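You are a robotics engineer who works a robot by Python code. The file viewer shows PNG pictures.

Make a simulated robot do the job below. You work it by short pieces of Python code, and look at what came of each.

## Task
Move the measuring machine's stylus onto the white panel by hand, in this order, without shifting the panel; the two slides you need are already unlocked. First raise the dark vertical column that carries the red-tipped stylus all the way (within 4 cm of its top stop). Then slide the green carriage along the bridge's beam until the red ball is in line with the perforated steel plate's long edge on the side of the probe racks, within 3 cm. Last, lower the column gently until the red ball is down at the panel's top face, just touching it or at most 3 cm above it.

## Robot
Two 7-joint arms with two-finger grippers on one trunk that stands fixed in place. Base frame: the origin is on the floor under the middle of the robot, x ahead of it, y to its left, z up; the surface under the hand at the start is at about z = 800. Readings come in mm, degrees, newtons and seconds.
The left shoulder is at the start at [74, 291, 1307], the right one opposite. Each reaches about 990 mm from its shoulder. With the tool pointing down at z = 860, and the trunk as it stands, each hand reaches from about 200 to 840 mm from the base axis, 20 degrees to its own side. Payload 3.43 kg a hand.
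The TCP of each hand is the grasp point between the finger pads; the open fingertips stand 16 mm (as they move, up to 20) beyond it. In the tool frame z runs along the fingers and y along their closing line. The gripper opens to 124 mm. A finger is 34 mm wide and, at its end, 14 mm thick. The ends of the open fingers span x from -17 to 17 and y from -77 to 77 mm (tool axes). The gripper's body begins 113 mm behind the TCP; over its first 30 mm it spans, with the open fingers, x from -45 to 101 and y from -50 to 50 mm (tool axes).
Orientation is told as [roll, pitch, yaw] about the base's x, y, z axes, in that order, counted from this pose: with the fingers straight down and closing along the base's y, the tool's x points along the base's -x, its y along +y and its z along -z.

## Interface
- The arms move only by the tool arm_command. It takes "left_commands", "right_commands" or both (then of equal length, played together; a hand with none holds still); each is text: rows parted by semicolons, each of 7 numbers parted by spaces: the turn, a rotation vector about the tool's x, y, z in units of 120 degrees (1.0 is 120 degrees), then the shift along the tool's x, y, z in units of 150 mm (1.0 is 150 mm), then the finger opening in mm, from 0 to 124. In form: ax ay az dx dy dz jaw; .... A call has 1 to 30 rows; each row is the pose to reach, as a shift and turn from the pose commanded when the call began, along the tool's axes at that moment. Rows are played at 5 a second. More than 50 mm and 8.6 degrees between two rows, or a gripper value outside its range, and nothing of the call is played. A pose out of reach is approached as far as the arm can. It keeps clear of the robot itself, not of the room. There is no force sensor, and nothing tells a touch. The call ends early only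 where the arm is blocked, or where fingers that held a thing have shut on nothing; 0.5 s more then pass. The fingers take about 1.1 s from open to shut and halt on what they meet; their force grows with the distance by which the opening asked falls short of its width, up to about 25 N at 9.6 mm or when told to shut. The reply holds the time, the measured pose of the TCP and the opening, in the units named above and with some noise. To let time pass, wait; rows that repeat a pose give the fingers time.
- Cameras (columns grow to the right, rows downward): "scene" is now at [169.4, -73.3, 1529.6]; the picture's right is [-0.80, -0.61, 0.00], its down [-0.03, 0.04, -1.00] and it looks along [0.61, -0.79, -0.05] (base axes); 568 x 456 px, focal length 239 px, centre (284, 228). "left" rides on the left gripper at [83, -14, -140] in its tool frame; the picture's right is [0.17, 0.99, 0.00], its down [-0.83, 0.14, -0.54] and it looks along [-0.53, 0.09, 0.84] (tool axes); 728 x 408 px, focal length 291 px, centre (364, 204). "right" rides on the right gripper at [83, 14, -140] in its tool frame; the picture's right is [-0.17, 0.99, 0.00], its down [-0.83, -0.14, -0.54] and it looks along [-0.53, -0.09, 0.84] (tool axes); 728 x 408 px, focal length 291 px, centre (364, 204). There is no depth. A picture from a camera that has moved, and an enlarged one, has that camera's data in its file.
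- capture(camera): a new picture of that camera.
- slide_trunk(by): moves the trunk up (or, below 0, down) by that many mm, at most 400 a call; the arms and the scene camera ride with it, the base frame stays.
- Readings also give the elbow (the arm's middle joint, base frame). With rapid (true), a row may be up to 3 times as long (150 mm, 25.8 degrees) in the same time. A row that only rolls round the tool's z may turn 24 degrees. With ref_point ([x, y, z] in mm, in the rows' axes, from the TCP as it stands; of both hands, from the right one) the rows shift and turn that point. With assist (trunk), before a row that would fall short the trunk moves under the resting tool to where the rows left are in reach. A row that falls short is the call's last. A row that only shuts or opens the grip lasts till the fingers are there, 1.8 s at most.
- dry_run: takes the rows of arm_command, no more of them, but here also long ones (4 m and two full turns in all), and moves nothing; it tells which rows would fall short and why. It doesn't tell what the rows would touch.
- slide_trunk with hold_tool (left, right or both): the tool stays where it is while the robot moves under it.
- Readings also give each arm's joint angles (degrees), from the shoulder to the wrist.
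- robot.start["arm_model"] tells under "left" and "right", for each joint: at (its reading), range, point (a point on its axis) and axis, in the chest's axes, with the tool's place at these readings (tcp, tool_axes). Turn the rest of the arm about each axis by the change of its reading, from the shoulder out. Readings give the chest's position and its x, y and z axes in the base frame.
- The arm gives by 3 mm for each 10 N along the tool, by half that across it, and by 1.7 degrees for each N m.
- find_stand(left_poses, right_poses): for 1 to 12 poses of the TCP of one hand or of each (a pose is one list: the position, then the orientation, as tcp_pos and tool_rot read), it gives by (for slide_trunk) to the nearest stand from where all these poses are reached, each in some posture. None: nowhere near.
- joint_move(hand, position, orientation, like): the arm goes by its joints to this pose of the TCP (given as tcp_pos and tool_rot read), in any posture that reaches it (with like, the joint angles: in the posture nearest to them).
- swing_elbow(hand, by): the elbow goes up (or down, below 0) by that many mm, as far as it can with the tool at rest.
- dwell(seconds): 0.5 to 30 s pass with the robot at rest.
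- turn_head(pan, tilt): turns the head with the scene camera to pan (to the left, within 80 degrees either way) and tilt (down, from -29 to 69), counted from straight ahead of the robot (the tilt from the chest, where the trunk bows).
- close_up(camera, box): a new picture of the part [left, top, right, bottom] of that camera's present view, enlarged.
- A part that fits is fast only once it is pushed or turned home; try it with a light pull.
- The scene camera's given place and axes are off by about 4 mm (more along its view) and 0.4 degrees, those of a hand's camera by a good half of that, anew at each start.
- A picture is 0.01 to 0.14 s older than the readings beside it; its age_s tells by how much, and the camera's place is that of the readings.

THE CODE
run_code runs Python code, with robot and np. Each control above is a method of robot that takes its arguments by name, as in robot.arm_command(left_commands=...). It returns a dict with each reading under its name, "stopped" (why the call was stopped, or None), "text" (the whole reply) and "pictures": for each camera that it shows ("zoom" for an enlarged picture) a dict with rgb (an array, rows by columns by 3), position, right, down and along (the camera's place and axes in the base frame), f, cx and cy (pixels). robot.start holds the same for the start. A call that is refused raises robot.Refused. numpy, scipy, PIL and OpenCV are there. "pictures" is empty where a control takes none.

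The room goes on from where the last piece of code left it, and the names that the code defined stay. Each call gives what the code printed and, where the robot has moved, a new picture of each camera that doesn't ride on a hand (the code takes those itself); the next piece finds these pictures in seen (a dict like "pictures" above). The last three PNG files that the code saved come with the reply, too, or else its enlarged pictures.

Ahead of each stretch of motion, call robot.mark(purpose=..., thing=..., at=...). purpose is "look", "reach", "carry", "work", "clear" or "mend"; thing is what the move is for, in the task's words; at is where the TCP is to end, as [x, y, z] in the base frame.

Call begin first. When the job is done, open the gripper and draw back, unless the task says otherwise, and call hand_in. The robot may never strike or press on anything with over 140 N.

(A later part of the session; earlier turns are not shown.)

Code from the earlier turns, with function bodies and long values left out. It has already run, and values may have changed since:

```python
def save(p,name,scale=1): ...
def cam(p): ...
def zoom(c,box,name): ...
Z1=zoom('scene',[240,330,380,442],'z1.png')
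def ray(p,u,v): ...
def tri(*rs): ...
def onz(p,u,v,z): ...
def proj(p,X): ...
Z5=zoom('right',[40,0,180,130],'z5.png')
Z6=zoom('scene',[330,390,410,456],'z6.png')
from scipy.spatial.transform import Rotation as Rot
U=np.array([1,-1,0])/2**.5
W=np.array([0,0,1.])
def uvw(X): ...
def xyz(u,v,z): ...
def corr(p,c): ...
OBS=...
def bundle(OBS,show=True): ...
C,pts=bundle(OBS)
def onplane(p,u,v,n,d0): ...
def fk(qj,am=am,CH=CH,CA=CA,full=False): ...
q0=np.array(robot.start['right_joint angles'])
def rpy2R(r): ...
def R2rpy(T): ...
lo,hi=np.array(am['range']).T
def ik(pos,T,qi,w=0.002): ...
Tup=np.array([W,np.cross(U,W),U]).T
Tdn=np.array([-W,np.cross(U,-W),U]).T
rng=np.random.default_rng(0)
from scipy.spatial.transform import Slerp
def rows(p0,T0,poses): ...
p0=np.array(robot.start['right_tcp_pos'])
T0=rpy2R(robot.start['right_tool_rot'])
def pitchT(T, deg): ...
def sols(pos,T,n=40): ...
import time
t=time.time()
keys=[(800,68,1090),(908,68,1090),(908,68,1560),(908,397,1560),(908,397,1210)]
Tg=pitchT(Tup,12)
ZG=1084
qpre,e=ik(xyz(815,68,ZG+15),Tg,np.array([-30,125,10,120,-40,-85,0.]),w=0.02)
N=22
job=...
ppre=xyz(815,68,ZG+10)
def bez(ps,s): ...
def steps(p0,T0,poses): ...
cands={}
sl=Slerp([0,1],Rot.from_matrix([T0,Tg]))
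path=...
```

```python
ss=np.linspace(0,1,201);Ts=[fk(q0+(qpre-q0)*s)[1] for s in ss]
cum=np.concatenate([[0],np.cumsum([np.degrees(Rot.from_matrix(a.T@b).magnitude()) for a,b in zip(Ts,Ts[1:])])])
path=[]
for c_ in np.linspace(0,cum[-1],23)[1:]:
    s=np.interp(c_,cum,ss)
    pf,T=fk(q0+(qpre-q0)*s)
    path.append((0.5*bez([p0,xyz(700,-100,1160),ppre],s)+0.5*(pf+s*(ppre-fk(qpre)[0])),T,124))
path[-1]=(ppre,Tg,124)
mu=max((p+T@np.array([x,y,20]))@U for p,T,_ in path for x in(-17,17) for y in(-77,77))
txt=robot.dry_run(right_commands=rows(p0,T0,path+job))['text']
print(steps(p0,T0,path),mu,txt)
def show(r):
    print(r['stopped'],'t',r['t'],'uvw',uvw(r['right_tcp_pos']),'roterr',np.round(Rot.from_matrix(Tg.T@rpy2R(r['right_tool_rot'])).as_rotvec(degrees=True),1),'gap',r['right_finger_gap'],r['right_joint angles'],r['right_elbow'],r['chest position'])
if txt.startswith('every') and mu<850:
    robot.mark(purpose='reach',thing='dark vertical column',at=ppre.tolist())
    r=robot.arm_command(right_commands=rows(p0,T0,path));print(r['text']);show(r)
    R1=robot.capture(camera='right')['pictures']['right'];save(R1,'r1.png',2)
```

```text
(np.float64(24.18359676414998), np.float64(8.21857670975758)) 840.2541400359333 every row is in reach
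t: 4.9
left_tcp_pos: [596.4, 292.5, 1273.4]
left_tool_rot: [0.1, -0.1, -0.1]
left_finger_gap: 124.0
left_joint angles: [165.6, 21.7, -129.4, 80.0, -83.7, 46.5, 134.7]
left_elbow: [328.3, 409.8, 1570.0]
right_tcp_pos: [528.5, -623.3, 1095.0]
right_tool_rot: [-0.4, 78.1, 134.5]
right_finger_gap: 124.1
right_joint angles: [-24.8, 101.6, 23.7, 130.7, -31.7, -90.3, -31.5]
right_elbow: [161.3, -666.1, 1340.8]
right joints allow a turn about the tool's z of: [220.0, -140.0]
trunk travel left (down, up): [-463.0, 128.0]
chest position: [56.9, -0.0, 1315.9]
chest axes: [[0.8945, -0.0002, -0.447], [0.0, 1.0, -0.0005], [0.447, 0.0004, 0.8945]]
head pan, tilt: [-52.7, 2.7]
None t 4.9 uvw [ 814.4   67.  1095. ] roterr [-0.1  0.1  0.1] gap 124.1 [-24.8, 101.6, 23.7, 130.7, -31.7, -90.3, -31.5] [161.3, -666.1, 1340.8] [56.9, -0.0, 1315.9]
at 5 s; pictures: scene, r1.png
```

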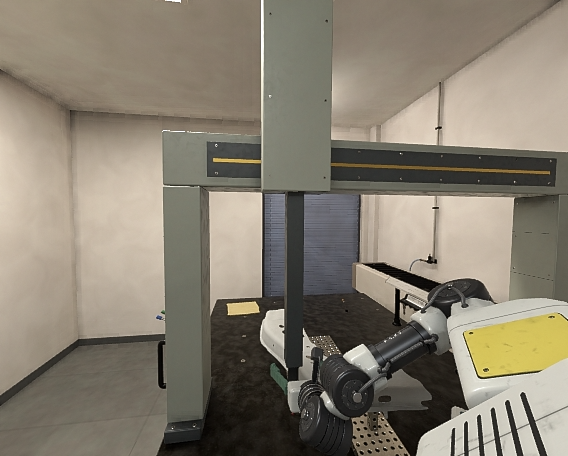

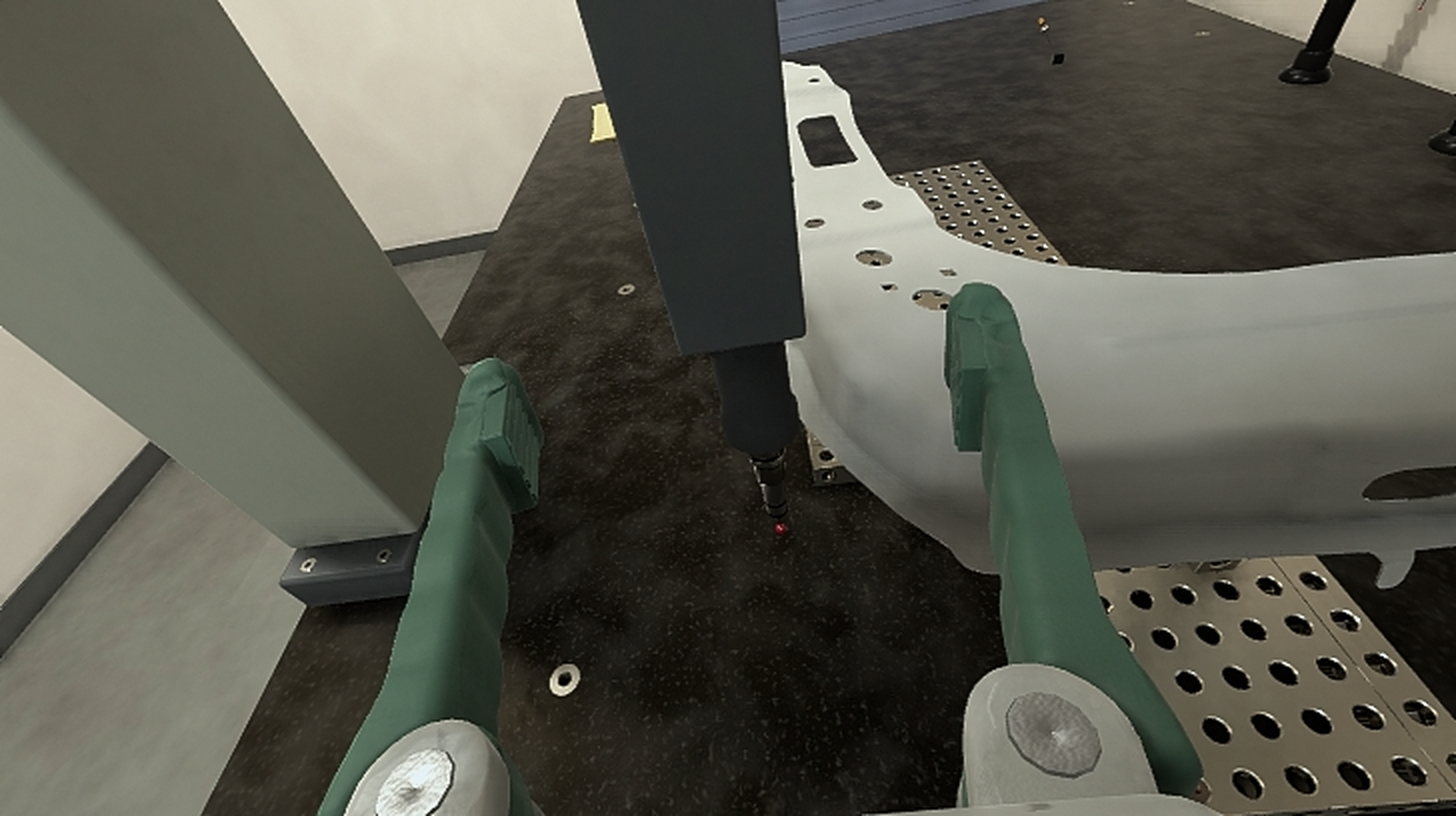

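```python
A1=zoom('right',[300,150,500,280],'a1.png')
A2=zoom('right',[400,70,560,170],'a2.png')
A3=zoom('right',[528,220,728,408],'a3.png')
for nm,p in (('A1',A1),('A2',A2),('A3',A3),('R1',R1)):
    q=corr(p,C['r'])
    print(nm,{n:np.round(proj(q,X),1).tolist() for n,X in pts.items() if 0<proj(q,X)[0]<728 and 0<proj(q,X)[1]<408})
```

```text
a1.png {'position': array([ 434.4, -547.4, 1204.7]), 'right': array([-0.7234, -0.6702, -0.166 ]), 'down': array([-0.3899,  0.5949, -0.7029]), 'along': array([ 0.5698, -0.4438, -0.6917]), 'f': np.float64(914.0), 'cx': np.float64(251.0), 'cy': np.float64(169.5), 'age_s': np.float64(0.122), 'rgb': (408, 728, 3)}
a2.png {'position': array([ 434.4, -547.4, 1204.7]), 'right': array([-0.7234, -0.6702, -0.166 ]), 'down': array([-0.3899,  0.5949, -0.7029]), 'along': array([ 0.5698, -0.4438, -0.6917]), 'f': np.float64(1188.2), 'cx': np.float64(-109.3), 'cy': np.float64(546.7), 'age_s': np.float64(0.122), 'rgb': (408, 728, 3)}
a3.png {'position': array([ 434.4, -547.4, 1204.7]), 'right': array([-0.7234, -0.6702, -0.166 ]), 'down': array([-0.3899,  0.5949, -0.7029]), 'along': array([ 0.5698, -0.4438, -0.6917]), 'f': np.float64(632.0), 'cx': np.float64(-62.0), 'cy': np.float64(-34.7), 'age_s': np.float64(0.122), 'rgb': (408, 728, 3)}
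A1 {'ball': [329.3, 351.3], 'holeA': [619.9, 108.3], 'colFR': [367.1, 44.6], 'colFL': [180.5, 76.5]}
A2 {'holeB': [296.4, 319.1], 'sq1': [206.8, 293.2], 'sq2': [327.1, 263.9], 'pfar': [389.7, 46.4], 'colFR': [41.7, 384.3]}
A3 {'h51': [564.4, 147.2], 'h53': [472.1, 158.0], 'h56': [335.8, 173.0], 'h31': [637.6, 235.4], 'h36': [383.2, 260.7], 'slot': [676.8, 36.9]}
R1 {'ball': [388.9, 261.9], 'holeA': [481.5, 184.5], 'holeB': [463.4, 148.2], 'sq1': [441.5, 141.9], 'sq2': [471.0, 134.7], 'pfar': [486.3, 81.4], 'scr1': [154.2, 281.9], 'scr2': [191.6, 276.9], 'h51': [652.6, 287.8], 'h53': [610.1, 292.8], 'h56': [547.3, 299.7], 'h31': [686.3, 328.4], 'h36': [569.1, 340.1], 'slot': [704.4, 237.0], 'colFR': [401.0, 164.2], 'colFL': [341.5, 174.4]}
at 5 s; pictures: a1.png, a2.png, a3.png
```

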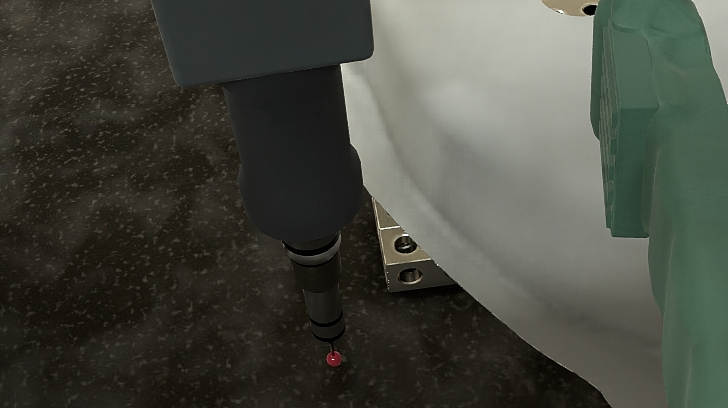

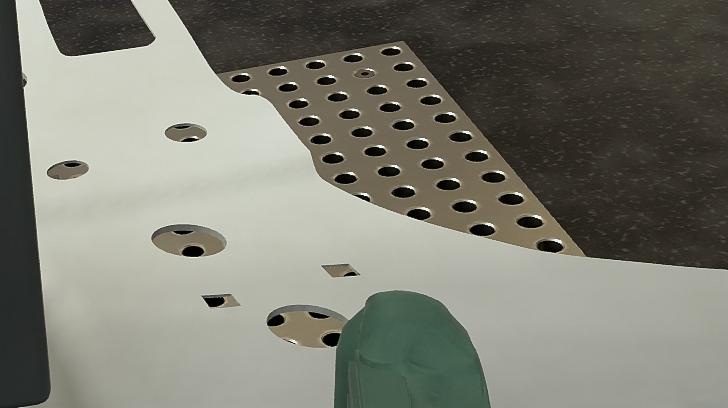

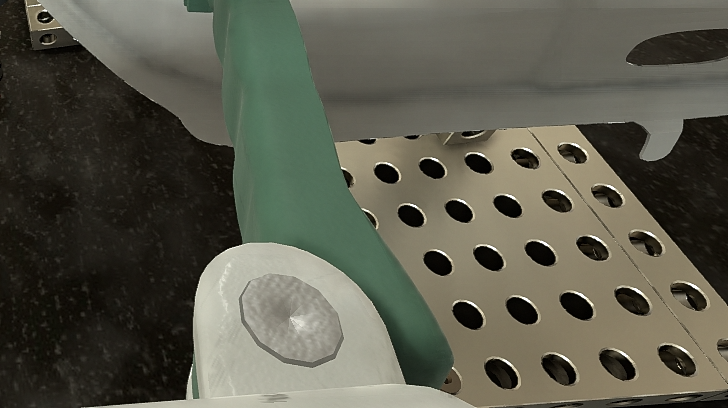

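```python
def add(n,c,p,u,v): OBS.setdefault(n,([],None))[0].append((c,p,u,v))
add('ball','r',A1,334,358.5);add('colFR','r',A1,374,58);add('colFL','r',A1,178,86)
add('sq1','r',A2,221,301);add('sq2','r',A2,341,270.5);add('pfar','r',A2,404,41);add('holeB','r',A2,312,326)
add('h51','r',A3,572.5,153.5);add('h53','r',A3,478.5,163);add('h31','r',A3,646,243)
add('scr1','r',R1,154,283);add('scr2','r',R1,192,278)
add('tab','r',A3,650,160);add('tab','s',Z6,396,201);add('tab','r',Z5,163,210)
C,pts=bundle(OBS)
```

```text
cost 15.3218767785749 {'s': array([-0.02,  0.62, -0.21, -0.8 ,  3.04,  2.13]), 'r': array([-0.42, -0.09,  0.01,  0.58, -2.84, -1.19]), 'l': array([ 0.08, -0.03,  0.04, -0.05, -0.59, -0.9 ])} -0.9517970002991053
ball [ 590.7 -688.4  889.5] [904.5  69.1 889.5] [[-0.2, -0.4], [0.3, 0.4], [0.1, -0.3], [0.3, 0.1]]
holeA [ 521.2 -773.4  990.7] [915.4 178.4 990.7] [[-0.3, 0.2], [-0.2, -0.3], [-0.0, 0.2]]
holeB [ 566.6 -818.7  992.8] [979.5 178.3 992.8] [[1.0, 0.0], [-0.3, -0.1], [-0.7, 0.1]]
sq1 [ 595.5 -817.4  992.9] [999.  156.9 992.9] [[0.8, 0.6], [0.3, -0.2], [-0.3, -0.6]]
sq2 [ 572.5 -846.5  993.7] [1003.4  193.8  993.7] [[-0.1, 0.5], [0.1, -0.1], [0.1, -0.3]]
pfar [  779.1 -1346.8   824. ] [1503.2  401.4  824. ] [[-0.1, -1.0], [-0.5, -0.8], [-1.1, 0.5]]
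scr1 [ 893.1 -452.   850. ] [ 951.2 -311.9  850. ] [[0.4, 0.2], [0.4, 0.3], [0.1, -0.0]]
scr2 [ 846.6 -498.3  850.4] [ 951.  -246.3  850.4] [[0.4, 0.1], [0.3, 0.3], [0.0, -0.0]]
h51 [ 336.2 -883.2  824.1] [862.2 386.8 824.1] [[0.4, 0.2], [0.5, 0.1], [0.3, -0.4]]
h53 [ 371.5 -848.2  824. ] [862.4 337.1 824. ] [[-0.0, 0.3], [0.3, 0.7], [0.6, -0.1]]
h56 [ 424.8 -795.2  824.1] [862.6 261.9 824.1] [[0.8, 0.4], [0.1, 0.4]]
h31 [ 300.9 -847.8  824. ] [812.2 386.7 824. ] [[-0.5, 0.4], [0.3, -0.0], [0.4, -0.3]]
h36 [ 389.1 -760.2  824.1] [812.7 262.4 824.1] [[0.2, -0.0], [0.1, 0.0]]
slot [ 347.2 -843.1  957.8] [841.6 350.6 957.8] [[0.7, -0.7], [0.2, -0.0]]
colFR [ 555.2 -688.9 1060.1] [ 879.7   94.6 1060.1] [[0.0, 0.4], [0.4, -0.6], [-0.0, -0.5]]
colFL [ 584.3 -648.4 1066.9] [ 871.7   45.3 1066.9] [[-1.6, -1.1], [-1.0, 0.5], [0.2, 0.9]]
tcorner [585.2 -94.8 799. ] [ 480.8 -346.8  799. ] [[-0.0, -0.3], [0.2, 0.4]]
tab [ 337.2 -816.3  915.9] [815.6 338.8 915.9] [[-0.6, 0.4], [-2.4, 0.2], [-1.1, -0.7]]
at 5 s; pictures: none, as the robot has not moved
```

```python
cur=ppre.copy()
def line(a,b,n,jaw,ease=True,T=None):
    T=Tg if T is None else T
    out=[]
    for s in np.linspace(0,1,n+1)[1:]:
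        e=(0.5*s+0.5*(3*s*s-2*s**3)) if ease else s
        out.append((a+(b-a)*e,T,jaw))
    return out
pg=xyz(903,70,1086)
path=line(cur,pg,5,124)
path=[(p,T,j) for (p,T,_),j in zip(path,(120,112,104,96,90))]+[(pg,Tg,0)]
robot.mark(purpose='reach',thing='dark vertical column',at=pg.tolist())
r=robot.arm_command(right_commands=rows(cur,Tg,path));show(r);cur=pg.copy()
R2=robot.capture(camera='right')['pictures']['right'];save(R2,'r2.png',2)
B1=zoom('right',[300,200,500,340],'b1.png')
job=[(xyz(903,70,1340),Tg,0),(xyz(903,70,1570),Tg,0),(xyz(903,400,1570),Tg,0),(xyz(903,400,1190),Tg,0),(xyz(780,400,1210),Tg,124)]
print(robot.dry_run(right_commands=rows(cur,Tg,job))['text'])
```

```text
None t 7.5 uvw [ 901.9   70.2 1087.1] roterr [0.1 0.2 0.2] gap 51.9 [-20.5, 123.9, 4.1, 115.6, -29.7, -75.3, -8.4] [253.8, -609.6, 1432.2] [55.3, -0.0, 1317.0]
b1.png {'position': array([ 492.9, -611.4, 1196.8]), 'right': array([-0.7209, -0.6726, -0.1668]), 'down': array([-0.3927,  0.5948, -0.7014]), 'along': array([ 0.571 , -0.4401, -0.6929]), 'f': np.float64(848.7), 'cx': np.float64(259.1), 'cy': np.float64(11.7), 'age_s': np.float64(0.115), 'rgb': (408, 728, 3)}
every row is in reach
at 8 s; pictures: scene, r2.png, b1.png
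```

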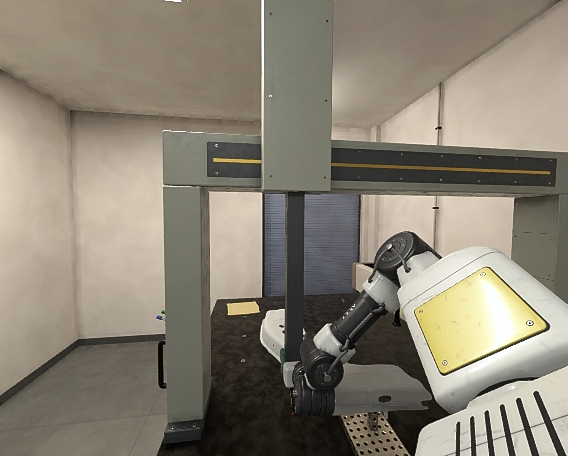

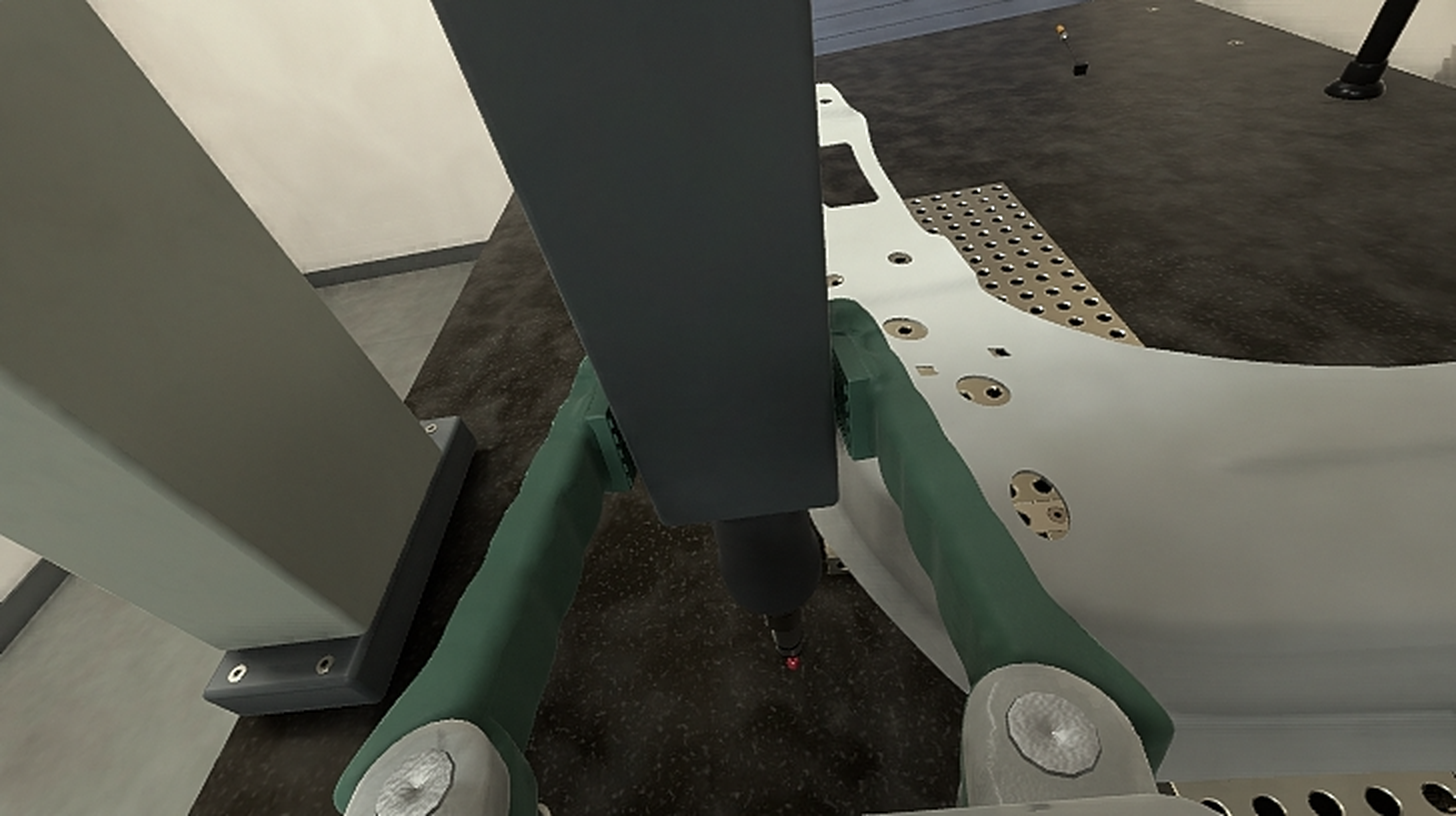

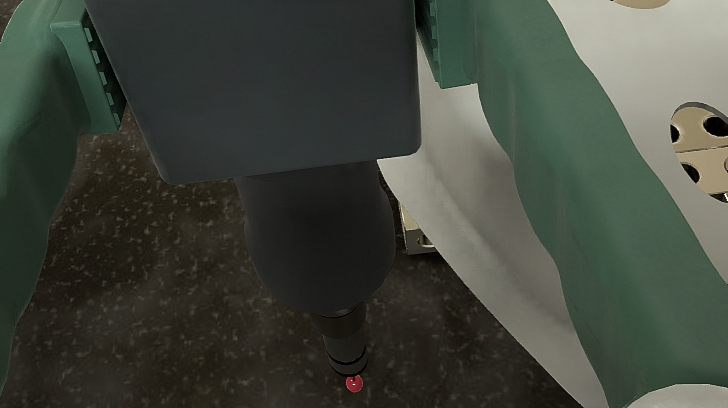

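```python
def ballpx(p,box=None):
    a=np.asarray(p['rgb']).astype(float)
    m=(a[...,0]>70)&(a[...,0]>1.7*a[...,1])&(a[...,0]>1.4*a[...,2])&(a[...,2]>0.85*a[...,1])
    if box is not None:
        mm=np.zeros_like(m);mm[box[1]:box[3],box[0]:box[2]]=1;m&=mm
    ys,xs=np.nonzero(m)
    return (round(xs.mean()+.5,1),round(ys.mean()+.5,1),len(xs)) if len(xs) else None
print(ballpx(B1),ballpx(R2,(370,290,430,360)))
def go(p,n,jaw=0,ease=True):
    global cur,r
    r=robot.arm_command(right_commands=rows(cur,Tg,line(cur,p,n,jaw,ease)));show(r);cur=p.copy();return r
tgt=xyz(903,70,1326)
robot.mark(purpose='work',thing='dark vertical column',at=tgt.tolist())
go(tgt,12)
R3=robot.capture(camera='right')['pictures']['right'];save(R3,'r3.png',2)
B2=zoom('right',[300,200,500,340],'b2.png');print(ballpx(B2))
```

```text
(np.float64(354.4), np.float64(384.1), 202) (np.float64(396.2), np.float64(331.6), 20)
None t 10.4 uvw [ 901.7   70.7 1327. ] roterr [ 0.  -0.3  0. ] gap 51.9 [15.8, 119.2, 14.1, 118.8, -66.1, -51.5, -9.8] [140.4, -621.4, 1492.5] [55.2, 0.1, 1317.2]
b2.png {'position': array([ 493.8, -612. , 1437.1]), 'right': array([-0.7212, -0.6735, -0.1623]), 'down': array([-0.3996,  0.5959, -0.6966]), 'along': array([ 0.5659, -0.4375, -0.6988]), 'f': np.float64(848.7), 'cx': np.float64(259.1), 'cy': np.float64(11.7), 'age_s': np.float64(0.103), 'rgb': (408, 728, 3)}
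(np.float64(352.6), np.float64(380.7), 177)
at 10 s; pictures: scene, r3.png, b2.png
```

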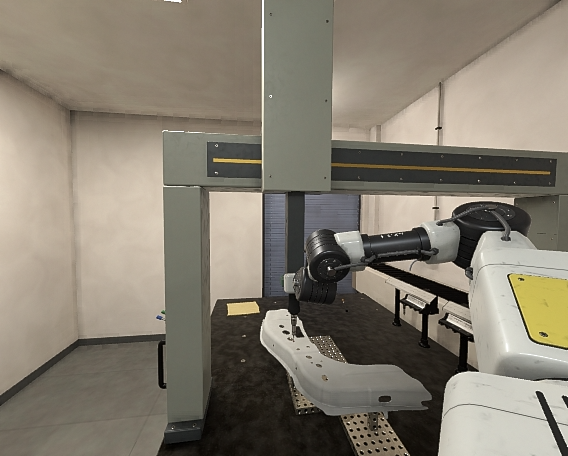

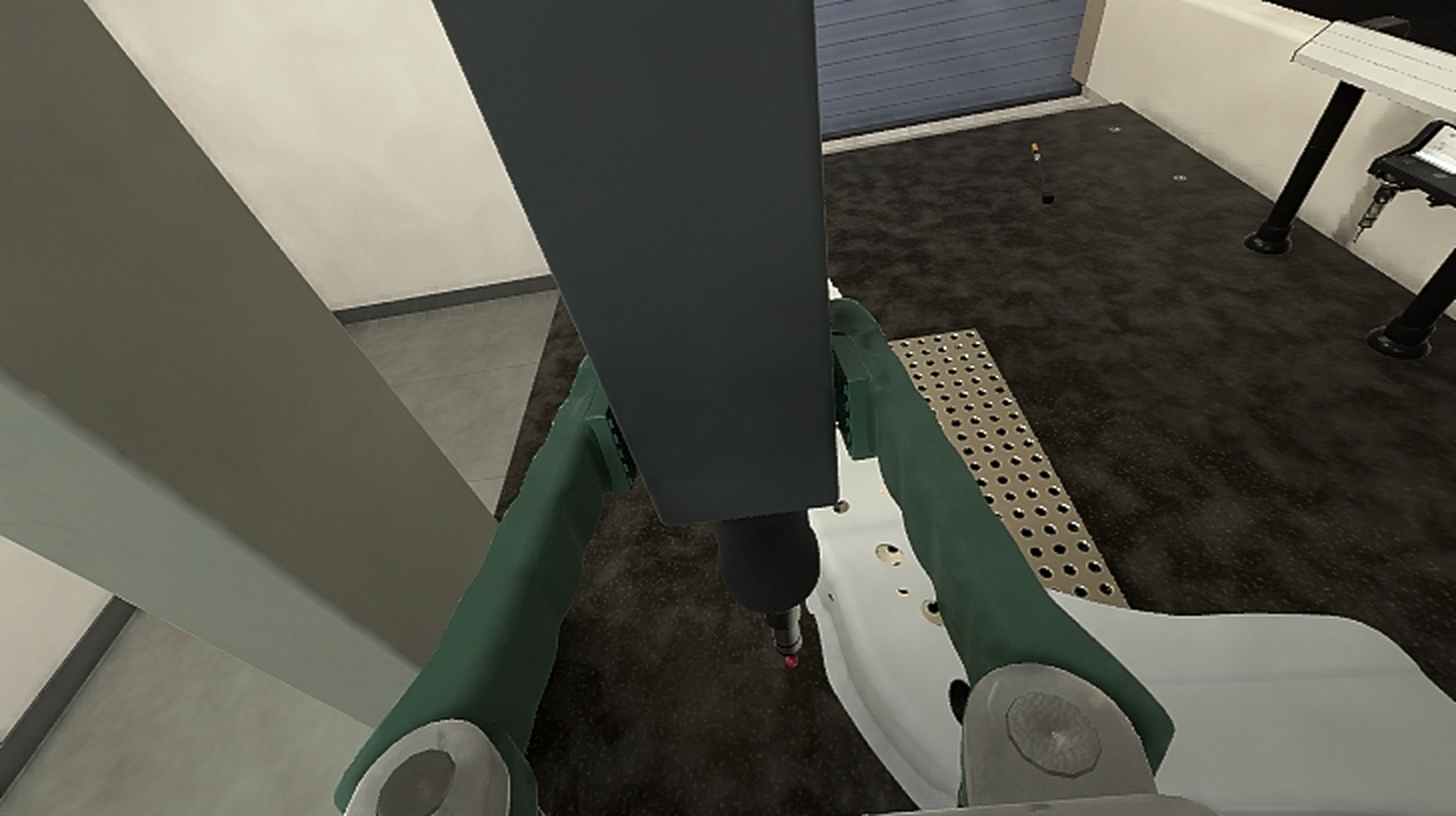

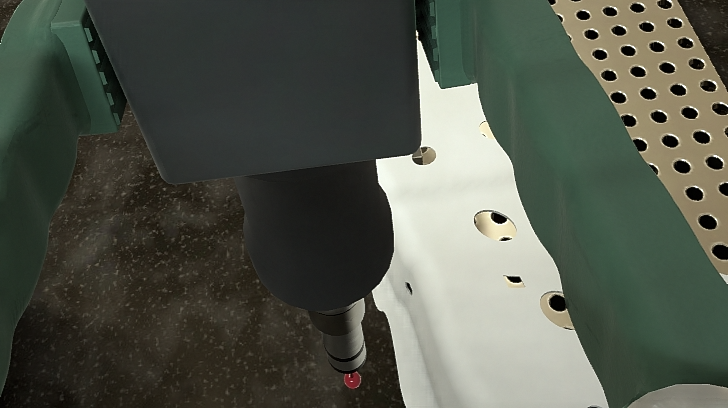

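```python
def zq(c,box): return robot.close_up(camera=c,box=box)['pictures']['zoom']
S3=zq('scene',[330,345,440,433]);D3=zq('right',[528,280,728,408])
robot.mark(purpose='work',thing='dark vertical column',at=xyz(903,70,1560).tolist())
for z in (1376,1426,1476,1521,1561):
    go(xyz(903,70,z),4,ease=False)
    B=zq('right',[300,200,500,340]);b=ballpx(B);print(z,b)
    er=Rot.from_matrix(Tg.T@rpy2R(r['right_tool_rot'])).as_rotvec(degrees=True)
    if r['stopped'] or z-r['right_tcp_pos'][2]>3 or abs(er[1])>1.0 or b is None or abs(b[1]-381)>7: break
save(B,'b3.png')
```

```text
None t 11.6 uvw [ 902.    71.6 1378.1] roterr [ 0.1 -0.2  0. ] gap 51.9 [19.9, 121.3, 16.1, 116.3, -67.6, -45.5, -12.6] [126.4, -615.4, 1510.0] [54.8, 0.4, 1317.3]
1376 (np.float64(352.8), np.float64(381.8), 171)
None t 12.8 uvw [ 902.    71.  1427.1] roterr [ 0.  -0.1  0. ] gap 51.9 [22.8, 124.1, 18.4, 112.7, -68.6, -39.6, -15.7] [116.8, -604.9, 1528.4] [55.3, -0.1, 1317.2]
1426 (np.float64(352.8), np.float64(382.8), 177)
None t 14.1 uvw [ 901.8   71.1 1476.4] roterr [0.2 0.1 0. ] gap 51.9 [24.5, 126.5, 21.4, 107.9, -69.4, -34.2, -19.5] [112.6, -593.0, 1546.0] [55.3, -0.0, 1316.6]
1476 (np.float64(353.3), np.float64(382.7), 175)
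None t 15.3 uvw [ 901.4   71.  1521.6] roterr [ 0.3 -0.1  0. ] gap 51.9 [25.2, 129.8, 23.5, 102.3, -69.3, -28.8, -23.2] [108.0, -577.9, 1558.9] [55.2, -0.2, 1316.7]
1521 (np.float64(352.8), np.float64(381.9), 179)
None t 16.5 uvw [ 904.9   71.8 1549. ] roterr [ 0.1 -1.7 -0.1] gap 51.9 [25.3, 132.3, 24.8, 97.4, -69.5, -23.9, -26.2] [107.7, -568.7, 1574.6] [57.7, -1.8, 1316.0]
1561 (np.float64(354.9), np.float64(386.3), 153)
at 16 s; pictures: scene, b3.png
```

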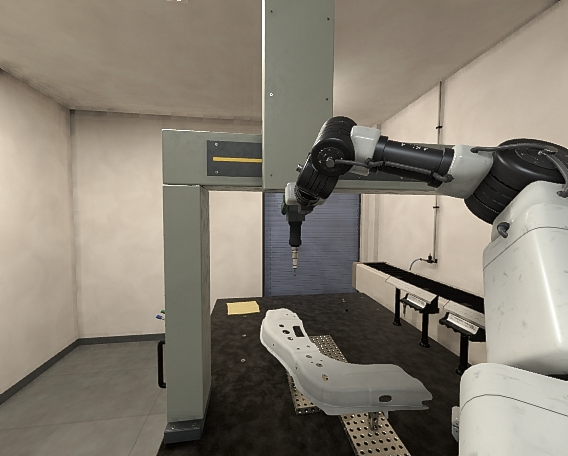

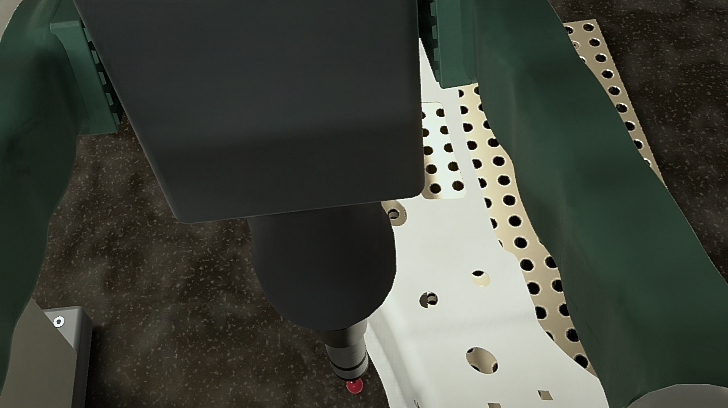

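```python
S4=zoom('scene',[240,170,380,282],'s4.png');b=ballpx(S4);print(b)
if b: print('ball',uvw(onplane(corr(S4,C['s']),b[0],b[1],U,904.5)))
for p,u,v in ((B1,421,153),(B,423,194)):
    X=onplane(corr(p,C['r']),u,v,U,878);print(uvw(X),p['position'][2]-X[2])
job=[(xyz(903,90,1544),Tg,0),(xyz(903,240,1544),Tg,0),(xyz(903,400,1544),Tg,0),(xyz(903,400,1370),Tg,0),(xyz(903,400,1190),Tg,0),(xyz(780,400,1210),Tg,124)]
print(robot.dry_run(right_commands=rows(cur,Tg,job))['text'])
save(S3,'s3.png',2);save(D3,'d3.png',2)
```

```text
s4.png {'position': array([ 171.4,  -75.3, 1528.8]), 'right': array([-7.950e-01, -6.066e-01,  2.000e-04]), 'down': array([-0.0298,  0.0387, -0.9988]), 'along': array([ 0.6059, -0.7941, -0.0489]), 'f': np.float64(968.1), 'cx': np.float64(178.5), 'cy': np.float64(236.1), 'age_s': np.float64(0.106), 'rgb': (456, 568, 3)}
(np.float64(222.6), np.float64(428.4), 39)
ball [ 904.5   72.5 1340.3]
[ 878.    96.2 1061. ] 135.75571779094025
[ 878.    99.  1510.8] 149.93560895245582
every row is in reach
at 16 s; pictures: scene, s4.png, s3.png, d3.png
```

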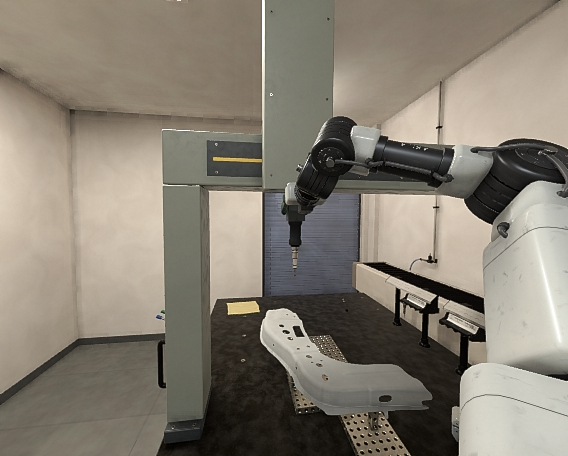

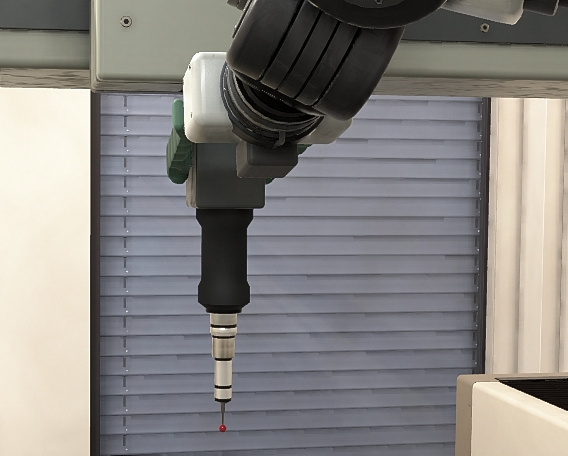

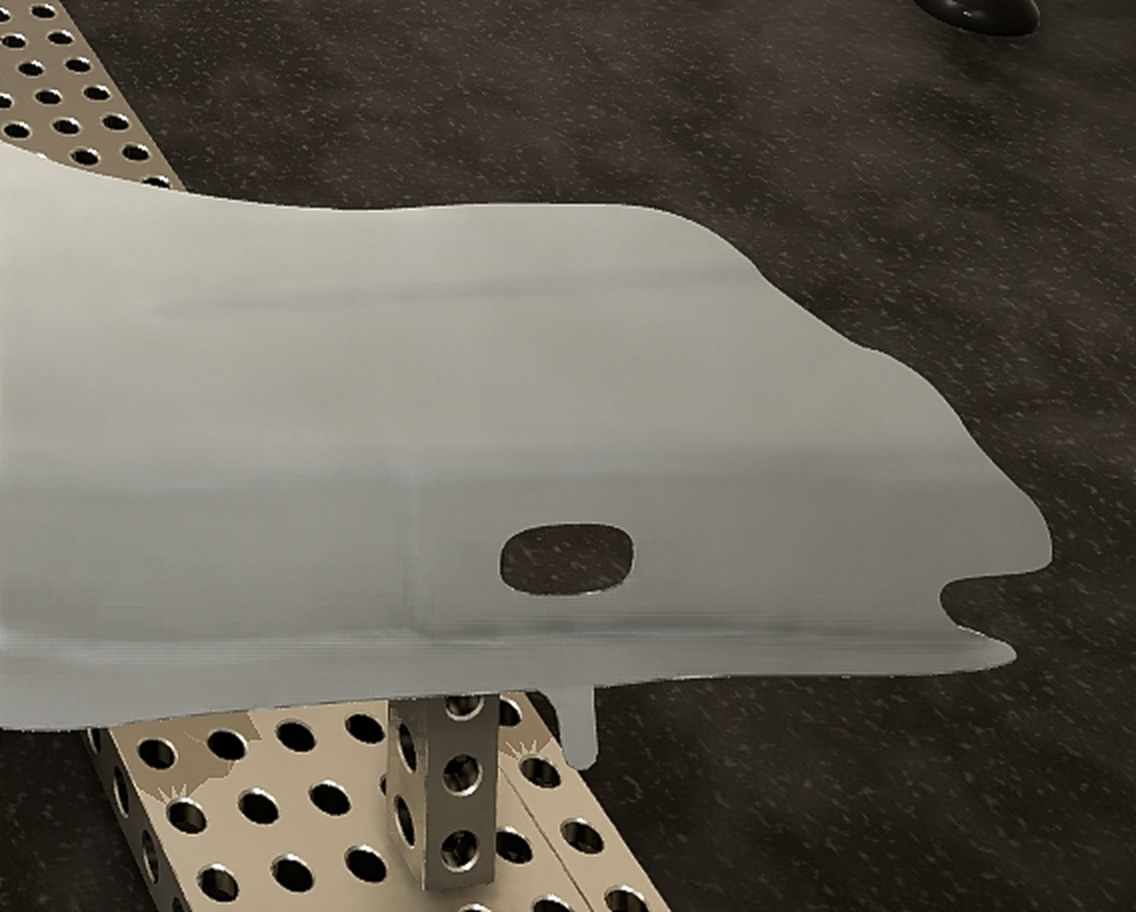

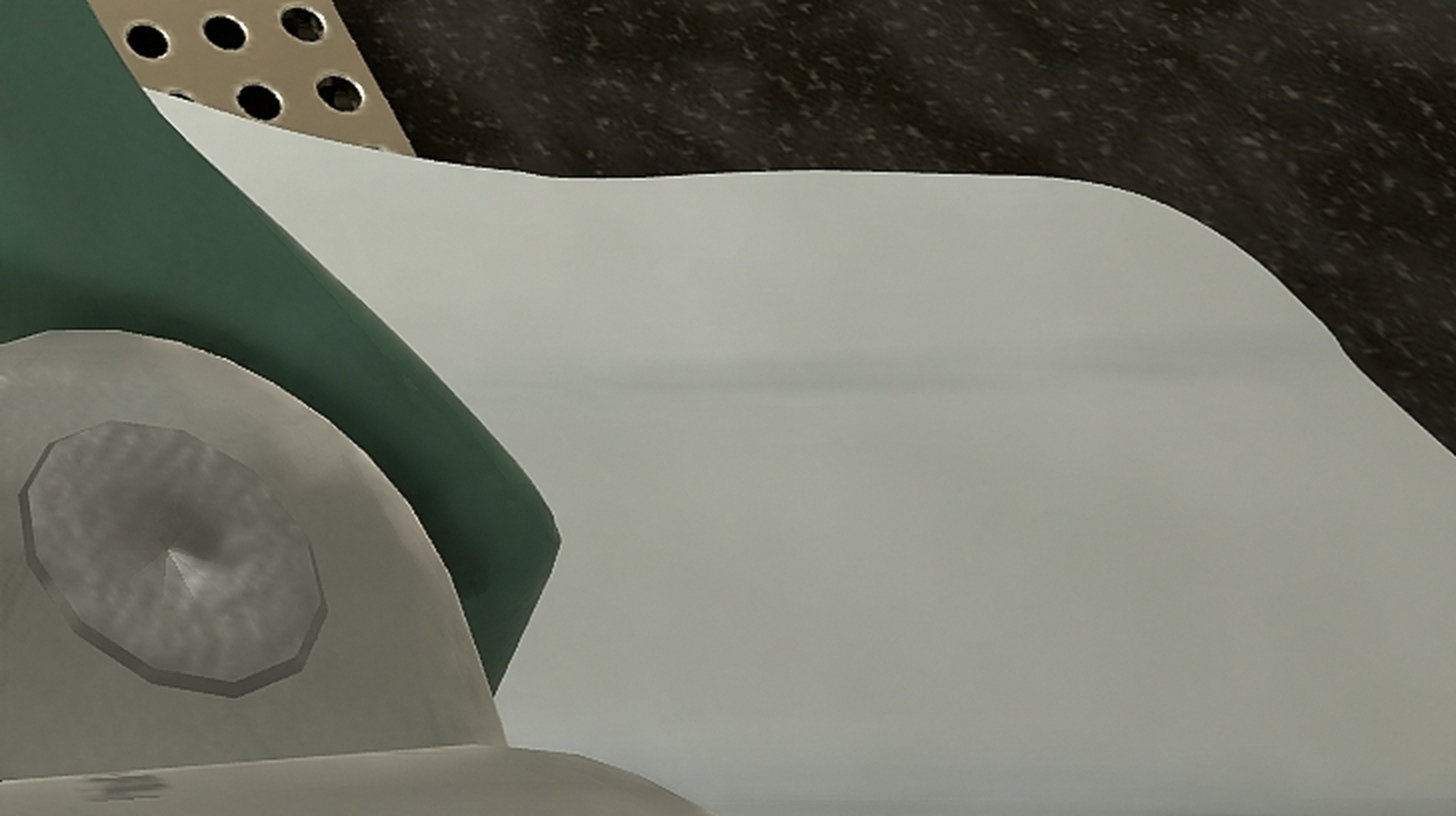

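```python
tgt=xyz(903,399,1545)
path=line(xyz(903,70,1545),tgt,18,0)
path[0]=(path[0][0]+8*W,Tg,0);path[1]=(path[1][0]+2*W,Tg,0)
robot.mark(purpose='work',thing='green carriage',at=tgt.tolist())
r=robot.arm_command(right_commands=rows(cur,Tg,path));show(r);cur=tgt.copy()
R5=robot.capture(camera='right')['pictures']['right'];save(R5,'r5.png',2)
B5=zoom('right',[280,270,520,405],'b5.png');print(ballpx(B5))
```

```text
None t 20.4 uvw [ 904.5  401.6 1545.7] roterr [ 0.8  0.2 -0.2] gap 51.9 [89.2, 114.0, -14.8, 86.2, -65.6, -17.9, -77.8] [-41.2, -644.2, 1401.9] [56.7, -1.6, 1317.3]
b5.png {'position': array([ 261.1, -849. , 1653.7]), 'right': array([-0.714 , -0.6812, -0.1614]), 'down': array([-0.4023,  0.588 , -0.7018]), 'along': array([ 0.5729, -0.4362, -0.6938]), 'f': np.float64(880.2), 'cx': np.float64(255.2), 'cy': np.float64(-199.5), 'age_s': np.float64(0.125), 'rgb': (408, 728, 3)}
(np.float64(354.5), np.float64(207.1), 168)
at 20 s; pictures: scene, r5.png, b5.png
```

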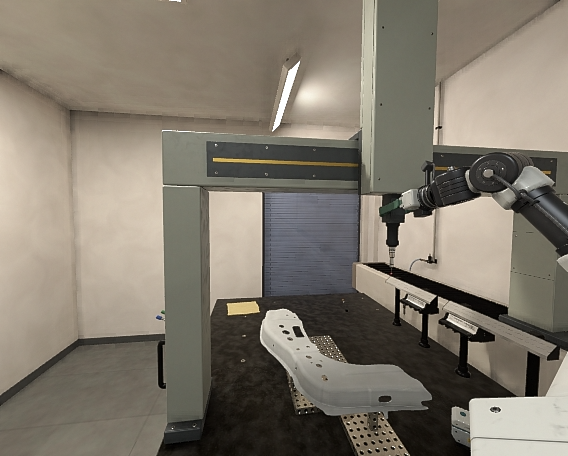

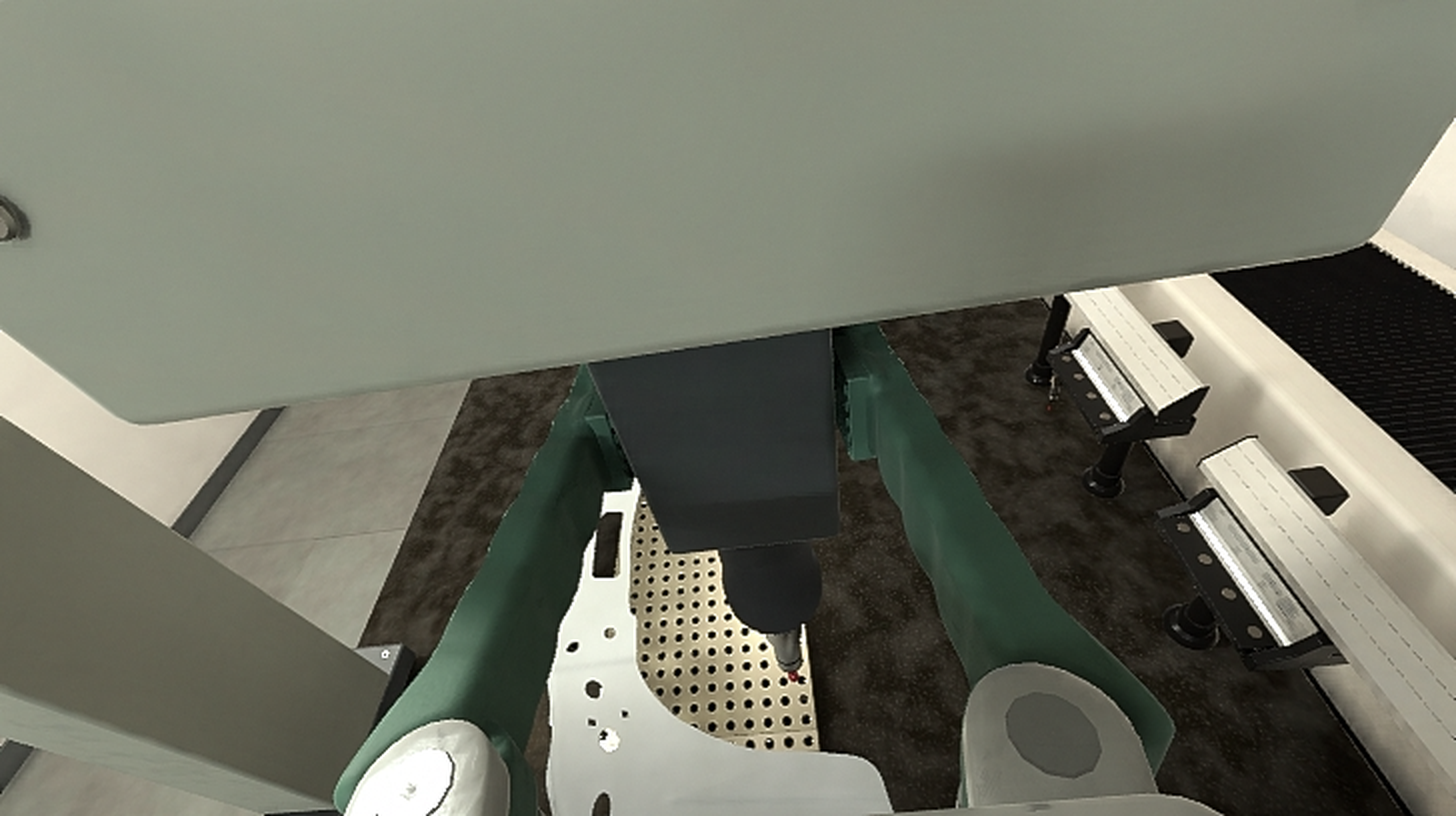

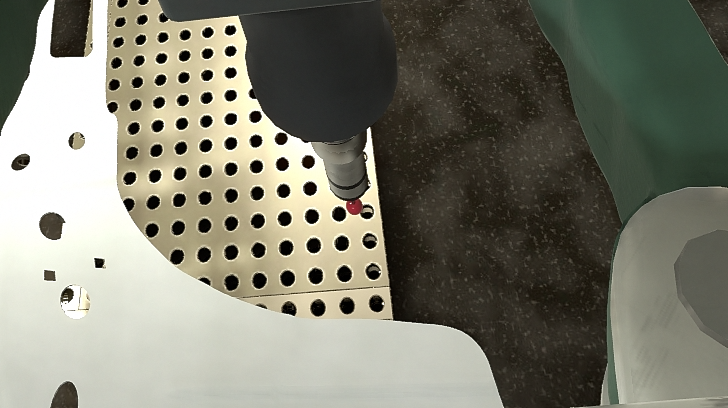

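```python
import cv2
from scipy import ndimage as ndi
S5=zq('scene',[350,230,445,306]);S6=zq('scene',[330,345,440,433])
b=ballpx(S5);print(b)
q5=corr(B5,C['r'])
Xb=tri(ray(corr(S5,C['s']),b[0],b[1]),ray(q5,354.5,207.1));print('ball',uvw(Xb[0]),Xb[1])
print('edge',uvw(onz(q5,392,318,824)),uvw(onz(q5,373,135,824)))
print('sq2',uvw(tri(ray(corr(Z1,C['s']),330,126),ray(q5,99,263),ray(corr(A2,C['r']),341,270.5))[0]),proj(q5,pts['sq2']),proj(q5,pts['sq1']))
def sdf(p,th=85):
    g=cv2.GaussianBlur(np.asarray(p['rgb']).astype(np.float32).min(2),(0,0),0.8)
    m=ndi.binary_opening(g>th,iterations=2)
    return ndi.distance_transform_edt(m)-ndi.distance_transform_edt(~m)
qs=corr(S6,C['s']);sd=sdf(S6,75)
cs=max(cv2.findContours((sd>0).astype('uint8'),cv2.RETR_EXTERNAL,cv2.CHAIN_APPROX_NONE)[0],key=len)[:,0]
cs=[c for c in cs if c[0]>110 and c[1]<290]
views={'D3':D3,'B5':B5,'R2':R2,'R1':R1,'R3':R3}
sds={k:sdf(v) for k,v in views.items()}
def cross(k,o,d):
    q=corr(views[k],C['r']);zs=np.arange(940,1030,.5);Xs=[o+d*(z-o[2])/d[2] for z in zs]
    px=np.array([proj(q,X) for X in Xs])-.5
    ok=(px[:,0]>1)&(px[:,0]<726)&(px[:,1]>1)&(px[:,1]<402)
    s=ndi.map_coordinates(sds[k],[px[:,1],px[:,0]],order=1,mode='nearest')
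    return [uvw(Xs[i]).round().tolist() for i in range(len(zs)-1) if ok[i] and ok[i+1] and s[i]*s[i+1]<=0][:2]
for c in cs[::22]:
    o,d=ray(qs,c[0]+.5,c[1]+.2);print(c,{k:cross(k,o,d) for k in views})
```

```text
(np.float64(247.7), np.float64(262.9), 94)
ball [ 903.3  401.6 1336.7] [0.3, 0.3]
edge [999.2 400.  824. ] [1155.7  402.5  824. ]
sq2 [1006.4  195.4  991.4] [ 94.12269409 265.45136138] [ 44.74243857 276.26032818]
[478 289] {'D3': [], 'B5': [], 'R2': [], 'R1': [], 'R3': []}
[500 287] {'D3': [], 'B5': [], 'R2': [], 'R1': [], 'R3': []}
[522 283] {'D3': [], 'B5': [], 'R2': [], 'R1': [], 'R3': []}
[523 261] {'D3': [], 'B5': [], 'R2': [], 'R1': [], 'R3': []}
[505 239] {'D3': [], 'B5': [], 'R2': [], 'R1': [], 'R3': []}
[485 217] {'D3': [], 'B5': [], 'R2': [], 'R1': [], 'R3': []}
[469 195] {'D3': [], 'B5': [[915.0, 533.0, 940.0]], 'R2': [], 'R1': [], 'R3': []}
[447 179] {'D3': [], 'B5': [], 'R2': [], 'R1': [], 'R3': []}
[425 170] {'D3': [], 'B5': [], 'R2': [], 'R1': [], 'R3': []}
[403 154] {'D3': [[894.0, 467.0, 990.0]], 'B5': [], 'R2': [], 'R1': [], 'R3': [[896.0, 468.0, 988.0]]}
[381 137] {'D3': [[918.0, 467.0, 986.0]], 'B5': [[913.0, 464.0, 989.0]], 'R2': [], 'R1': [], 'R3': [[919.0, 468.0, 984.0], [916.0, 466.0, 987.0]]}
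[361 118] {'D3': [[928.0, 459.0, 993.0]], 'B5': [[930.0, 461.0, 991.0]], 'R2': [], 'R1': [], 'R3': [[928.0, 460.0, 992.0]]}
[339 107] {'D3': [[942.0, 452.0, 992.0]], 'B5': [[942.0, 452.0, 992.0]], 'R2': [], 'R1': [[994.0, 487.0, 956.0]], 'R3': [[941.0, 452.0, 993.0]]}
[317 102] {'D3': [[949.0, 440.0, 992.0]], 'B5': [[949.0, 440.0, 992.0]], 'R2': [], 'R1': [], 'R3': [[950.0, 440.0, 992.0]]}
[295 101] {'D3': [[952.0, 425.0, 993.0]], 'B5': [[952.0, 425.0, 992.0]], 'R2': [], 'R1': [[946.0, 421.0, 997.0]], 'R3': [[953.0, 426.0, 992.0]]}
[273 101] {'D3': [[954.0, 410.0, 992.0]], 'B5': [[954.0, 410.0, 992.0]], 'R2': [], 'R1': [[958.0, 412.0, 990.0]], 'R3': [[954.0, 410.0, 992.0]]}
[251 101] {'D3': [[956.0, 395.0, 992.0]], 'B5': [[973.0, 405.0, 981.0]], 'R2': [], 'R1': [[956.0, 394.0, 993.0]], 'R3': [[956.0, 394.0, 993.0]]}
[229 101] {'D3': [[957.0, 378.0, 994.0]], 'B5': [[1001.0, 404.0, 964.0], [991.0, 398.0, 970.0]], 'R2': [], 'R1': [[951.0, 375.0, 998.0]], 'R3': [[957.0, 378.0, 994.0]]}
[207 103] {'D3': [[959.0, 363.0, 992.0]], 'B5': [[1032.0, 403.0, 942.0], [1022.0, 398.0, 949.0]], 'R2': [], 'R1': [[958.0, 362.0, 993.0]], 'R3': [[959.0, 363.0, 992.0]]}
[185 104] {'D3': [[960.0, 347.0, 992.0]], 'B5': [[1016.0, 377.0, 954.0], [1013.0, 375.0, 956.0]], 'R2': [[958.0, 346.0, 994.0]], 'R1': [[962.0, 348.0, 991.0]], 'R3': [[960.0, 347.0, 992.0]]}
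[163 103] {'D3': [[964.0, 333.0, 992.0]], 'B5': [[1039.0, 371.0, 941.0], [994.0, 348.0, 971.0]], 'R2': [[961.0, 332.0, 994.0]], 'R1': [[964.0, 333.0, 992.0]], 'R3': [[963.0, 332.0, 992.0]]}
[141 102] {'D3': [[967.0, 318.0, 992.0]], 'B5': [[1042.0, 354.0, 942.0], [1040.0, 354.0, 942.0]], 'R2': [[965.0, 317.0, 993.0]], 'R1': [[958.0, 314.0, 998.0]], 'R3': [[968.0, 318.0, 992.0]]}
[119  99] {'D3': [[997.0, 316.0, 976.0], [985.0, 310.0, 984.0]], 'B5': [[994.0, 314.0, 977.0], [984.0, 310.0, 984.0]], 'R2': [[968.0, 302.0, 994.0]], 'R1': [[977.0, 306.0, 988.0], [949.0, 293.0, 1008.0]], 'R3': [[974.0, 305.0, 990.0]]}
at 20 s; pictures: 064_zoom.png, 065_zoom.png
```

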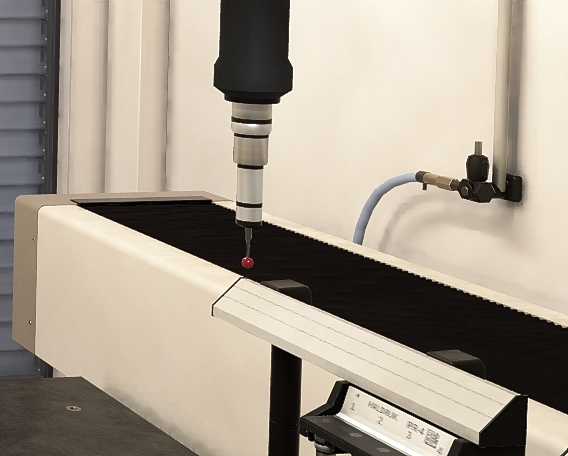

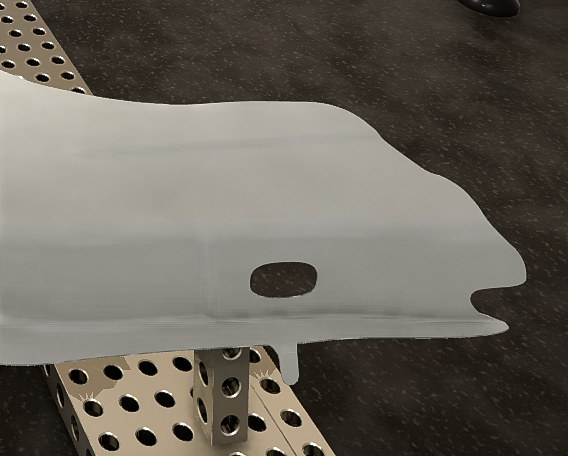

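```python
tgt=xyz(903,399,1213)
n=22
path=[(cur+(tgt-cur)*bez([[0],[0.15],[1],[1]],s)[0],Tg,0) for s in np.linspace(0,1,n+1)[1:]]
txt=robot.dry_run(right_commands=rows(cur,Tg,path+[(xyz(780,399,1240),Tg,124)]))['text'];print(txt,steps(cur,Tg,path))
if txt.startswith('every'):
    robot.mark(purpose='work',thing='dark vertical column',at=tgt.tolist())
    r=robot.arm_command(right_commands=rows(cur,Tg,path));show(r);cur=tgt.copy()
    R7=robot.capture(camera='right')['pictures']['right'];save(R7,'r7.png',2)
    B7=zoom('right',[280,240,560,400],'b7.png');S7=zoom('scene',[330,335,440,423],'s7.png')
    b1,b2=ballpx(B7),ballpx(S7);print(b1,b2)
    if b1 and b2:
        X=tri(ray(corr(B7,C['r']),*b1[:2]),ray(corr(S7,C['s']),*b2[:2]));print(uvw(X[0]),X[1])
```

```text
every row is in reach (np.float64(21.063354620586097), np.float64(0.0))
None t 25.0 uvw [ 904.2  399.9 1215.4] roterr [-0.   0.5 -0. ] gap 51.9 [124.3, 128.8, -95.9, 110.1, -12.2, -27.0, -89.3] [-141.9, -611.4, 1274.0] [57.5, -0.3, 1314.8]
b7.png {'position': array([ 260.7, -846. , 1322.9]), 'right': array([-0.7223, -0.6725, -0.1614]), 'down': array([-0.3913,  0.5896, -0.7065]), 'along': array([ 0.5703, -0.4472, -0.689 ]), 'f': np.float64(742.6), 'cx': np.float64(221.2), 'cy': np.float64(-91.8), 'age_s': np.float64(0.11), 'rgb': (408, 728, 3)}
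s7.png {'position': array([ 171.1,  -74. , 1527.2]), 'right': array([-7.950e-01, -6.066e-01,  2.000e-04]), 'down': array([-0.0291,  0.0379, -0.9989]), 'along': array([ 0.6059, -0.7941, -0.0478]), 'f': np.float64(1232.1), 'cx': np.float64(-237.5), 'cy': np.float64(-551.7), 'age_s': np.float64(0.122), 'rgb': (456, 568, 3)}
(np.float64(306.5), np.float64(254.6), 126) (np.float64(305.3), np.float64(177.1), 60)
[ 902.7  401.2 1006.3] [1.3, 1.3]
at 25 s; pictures: scene, r7.png, b7.png, s7.png
```

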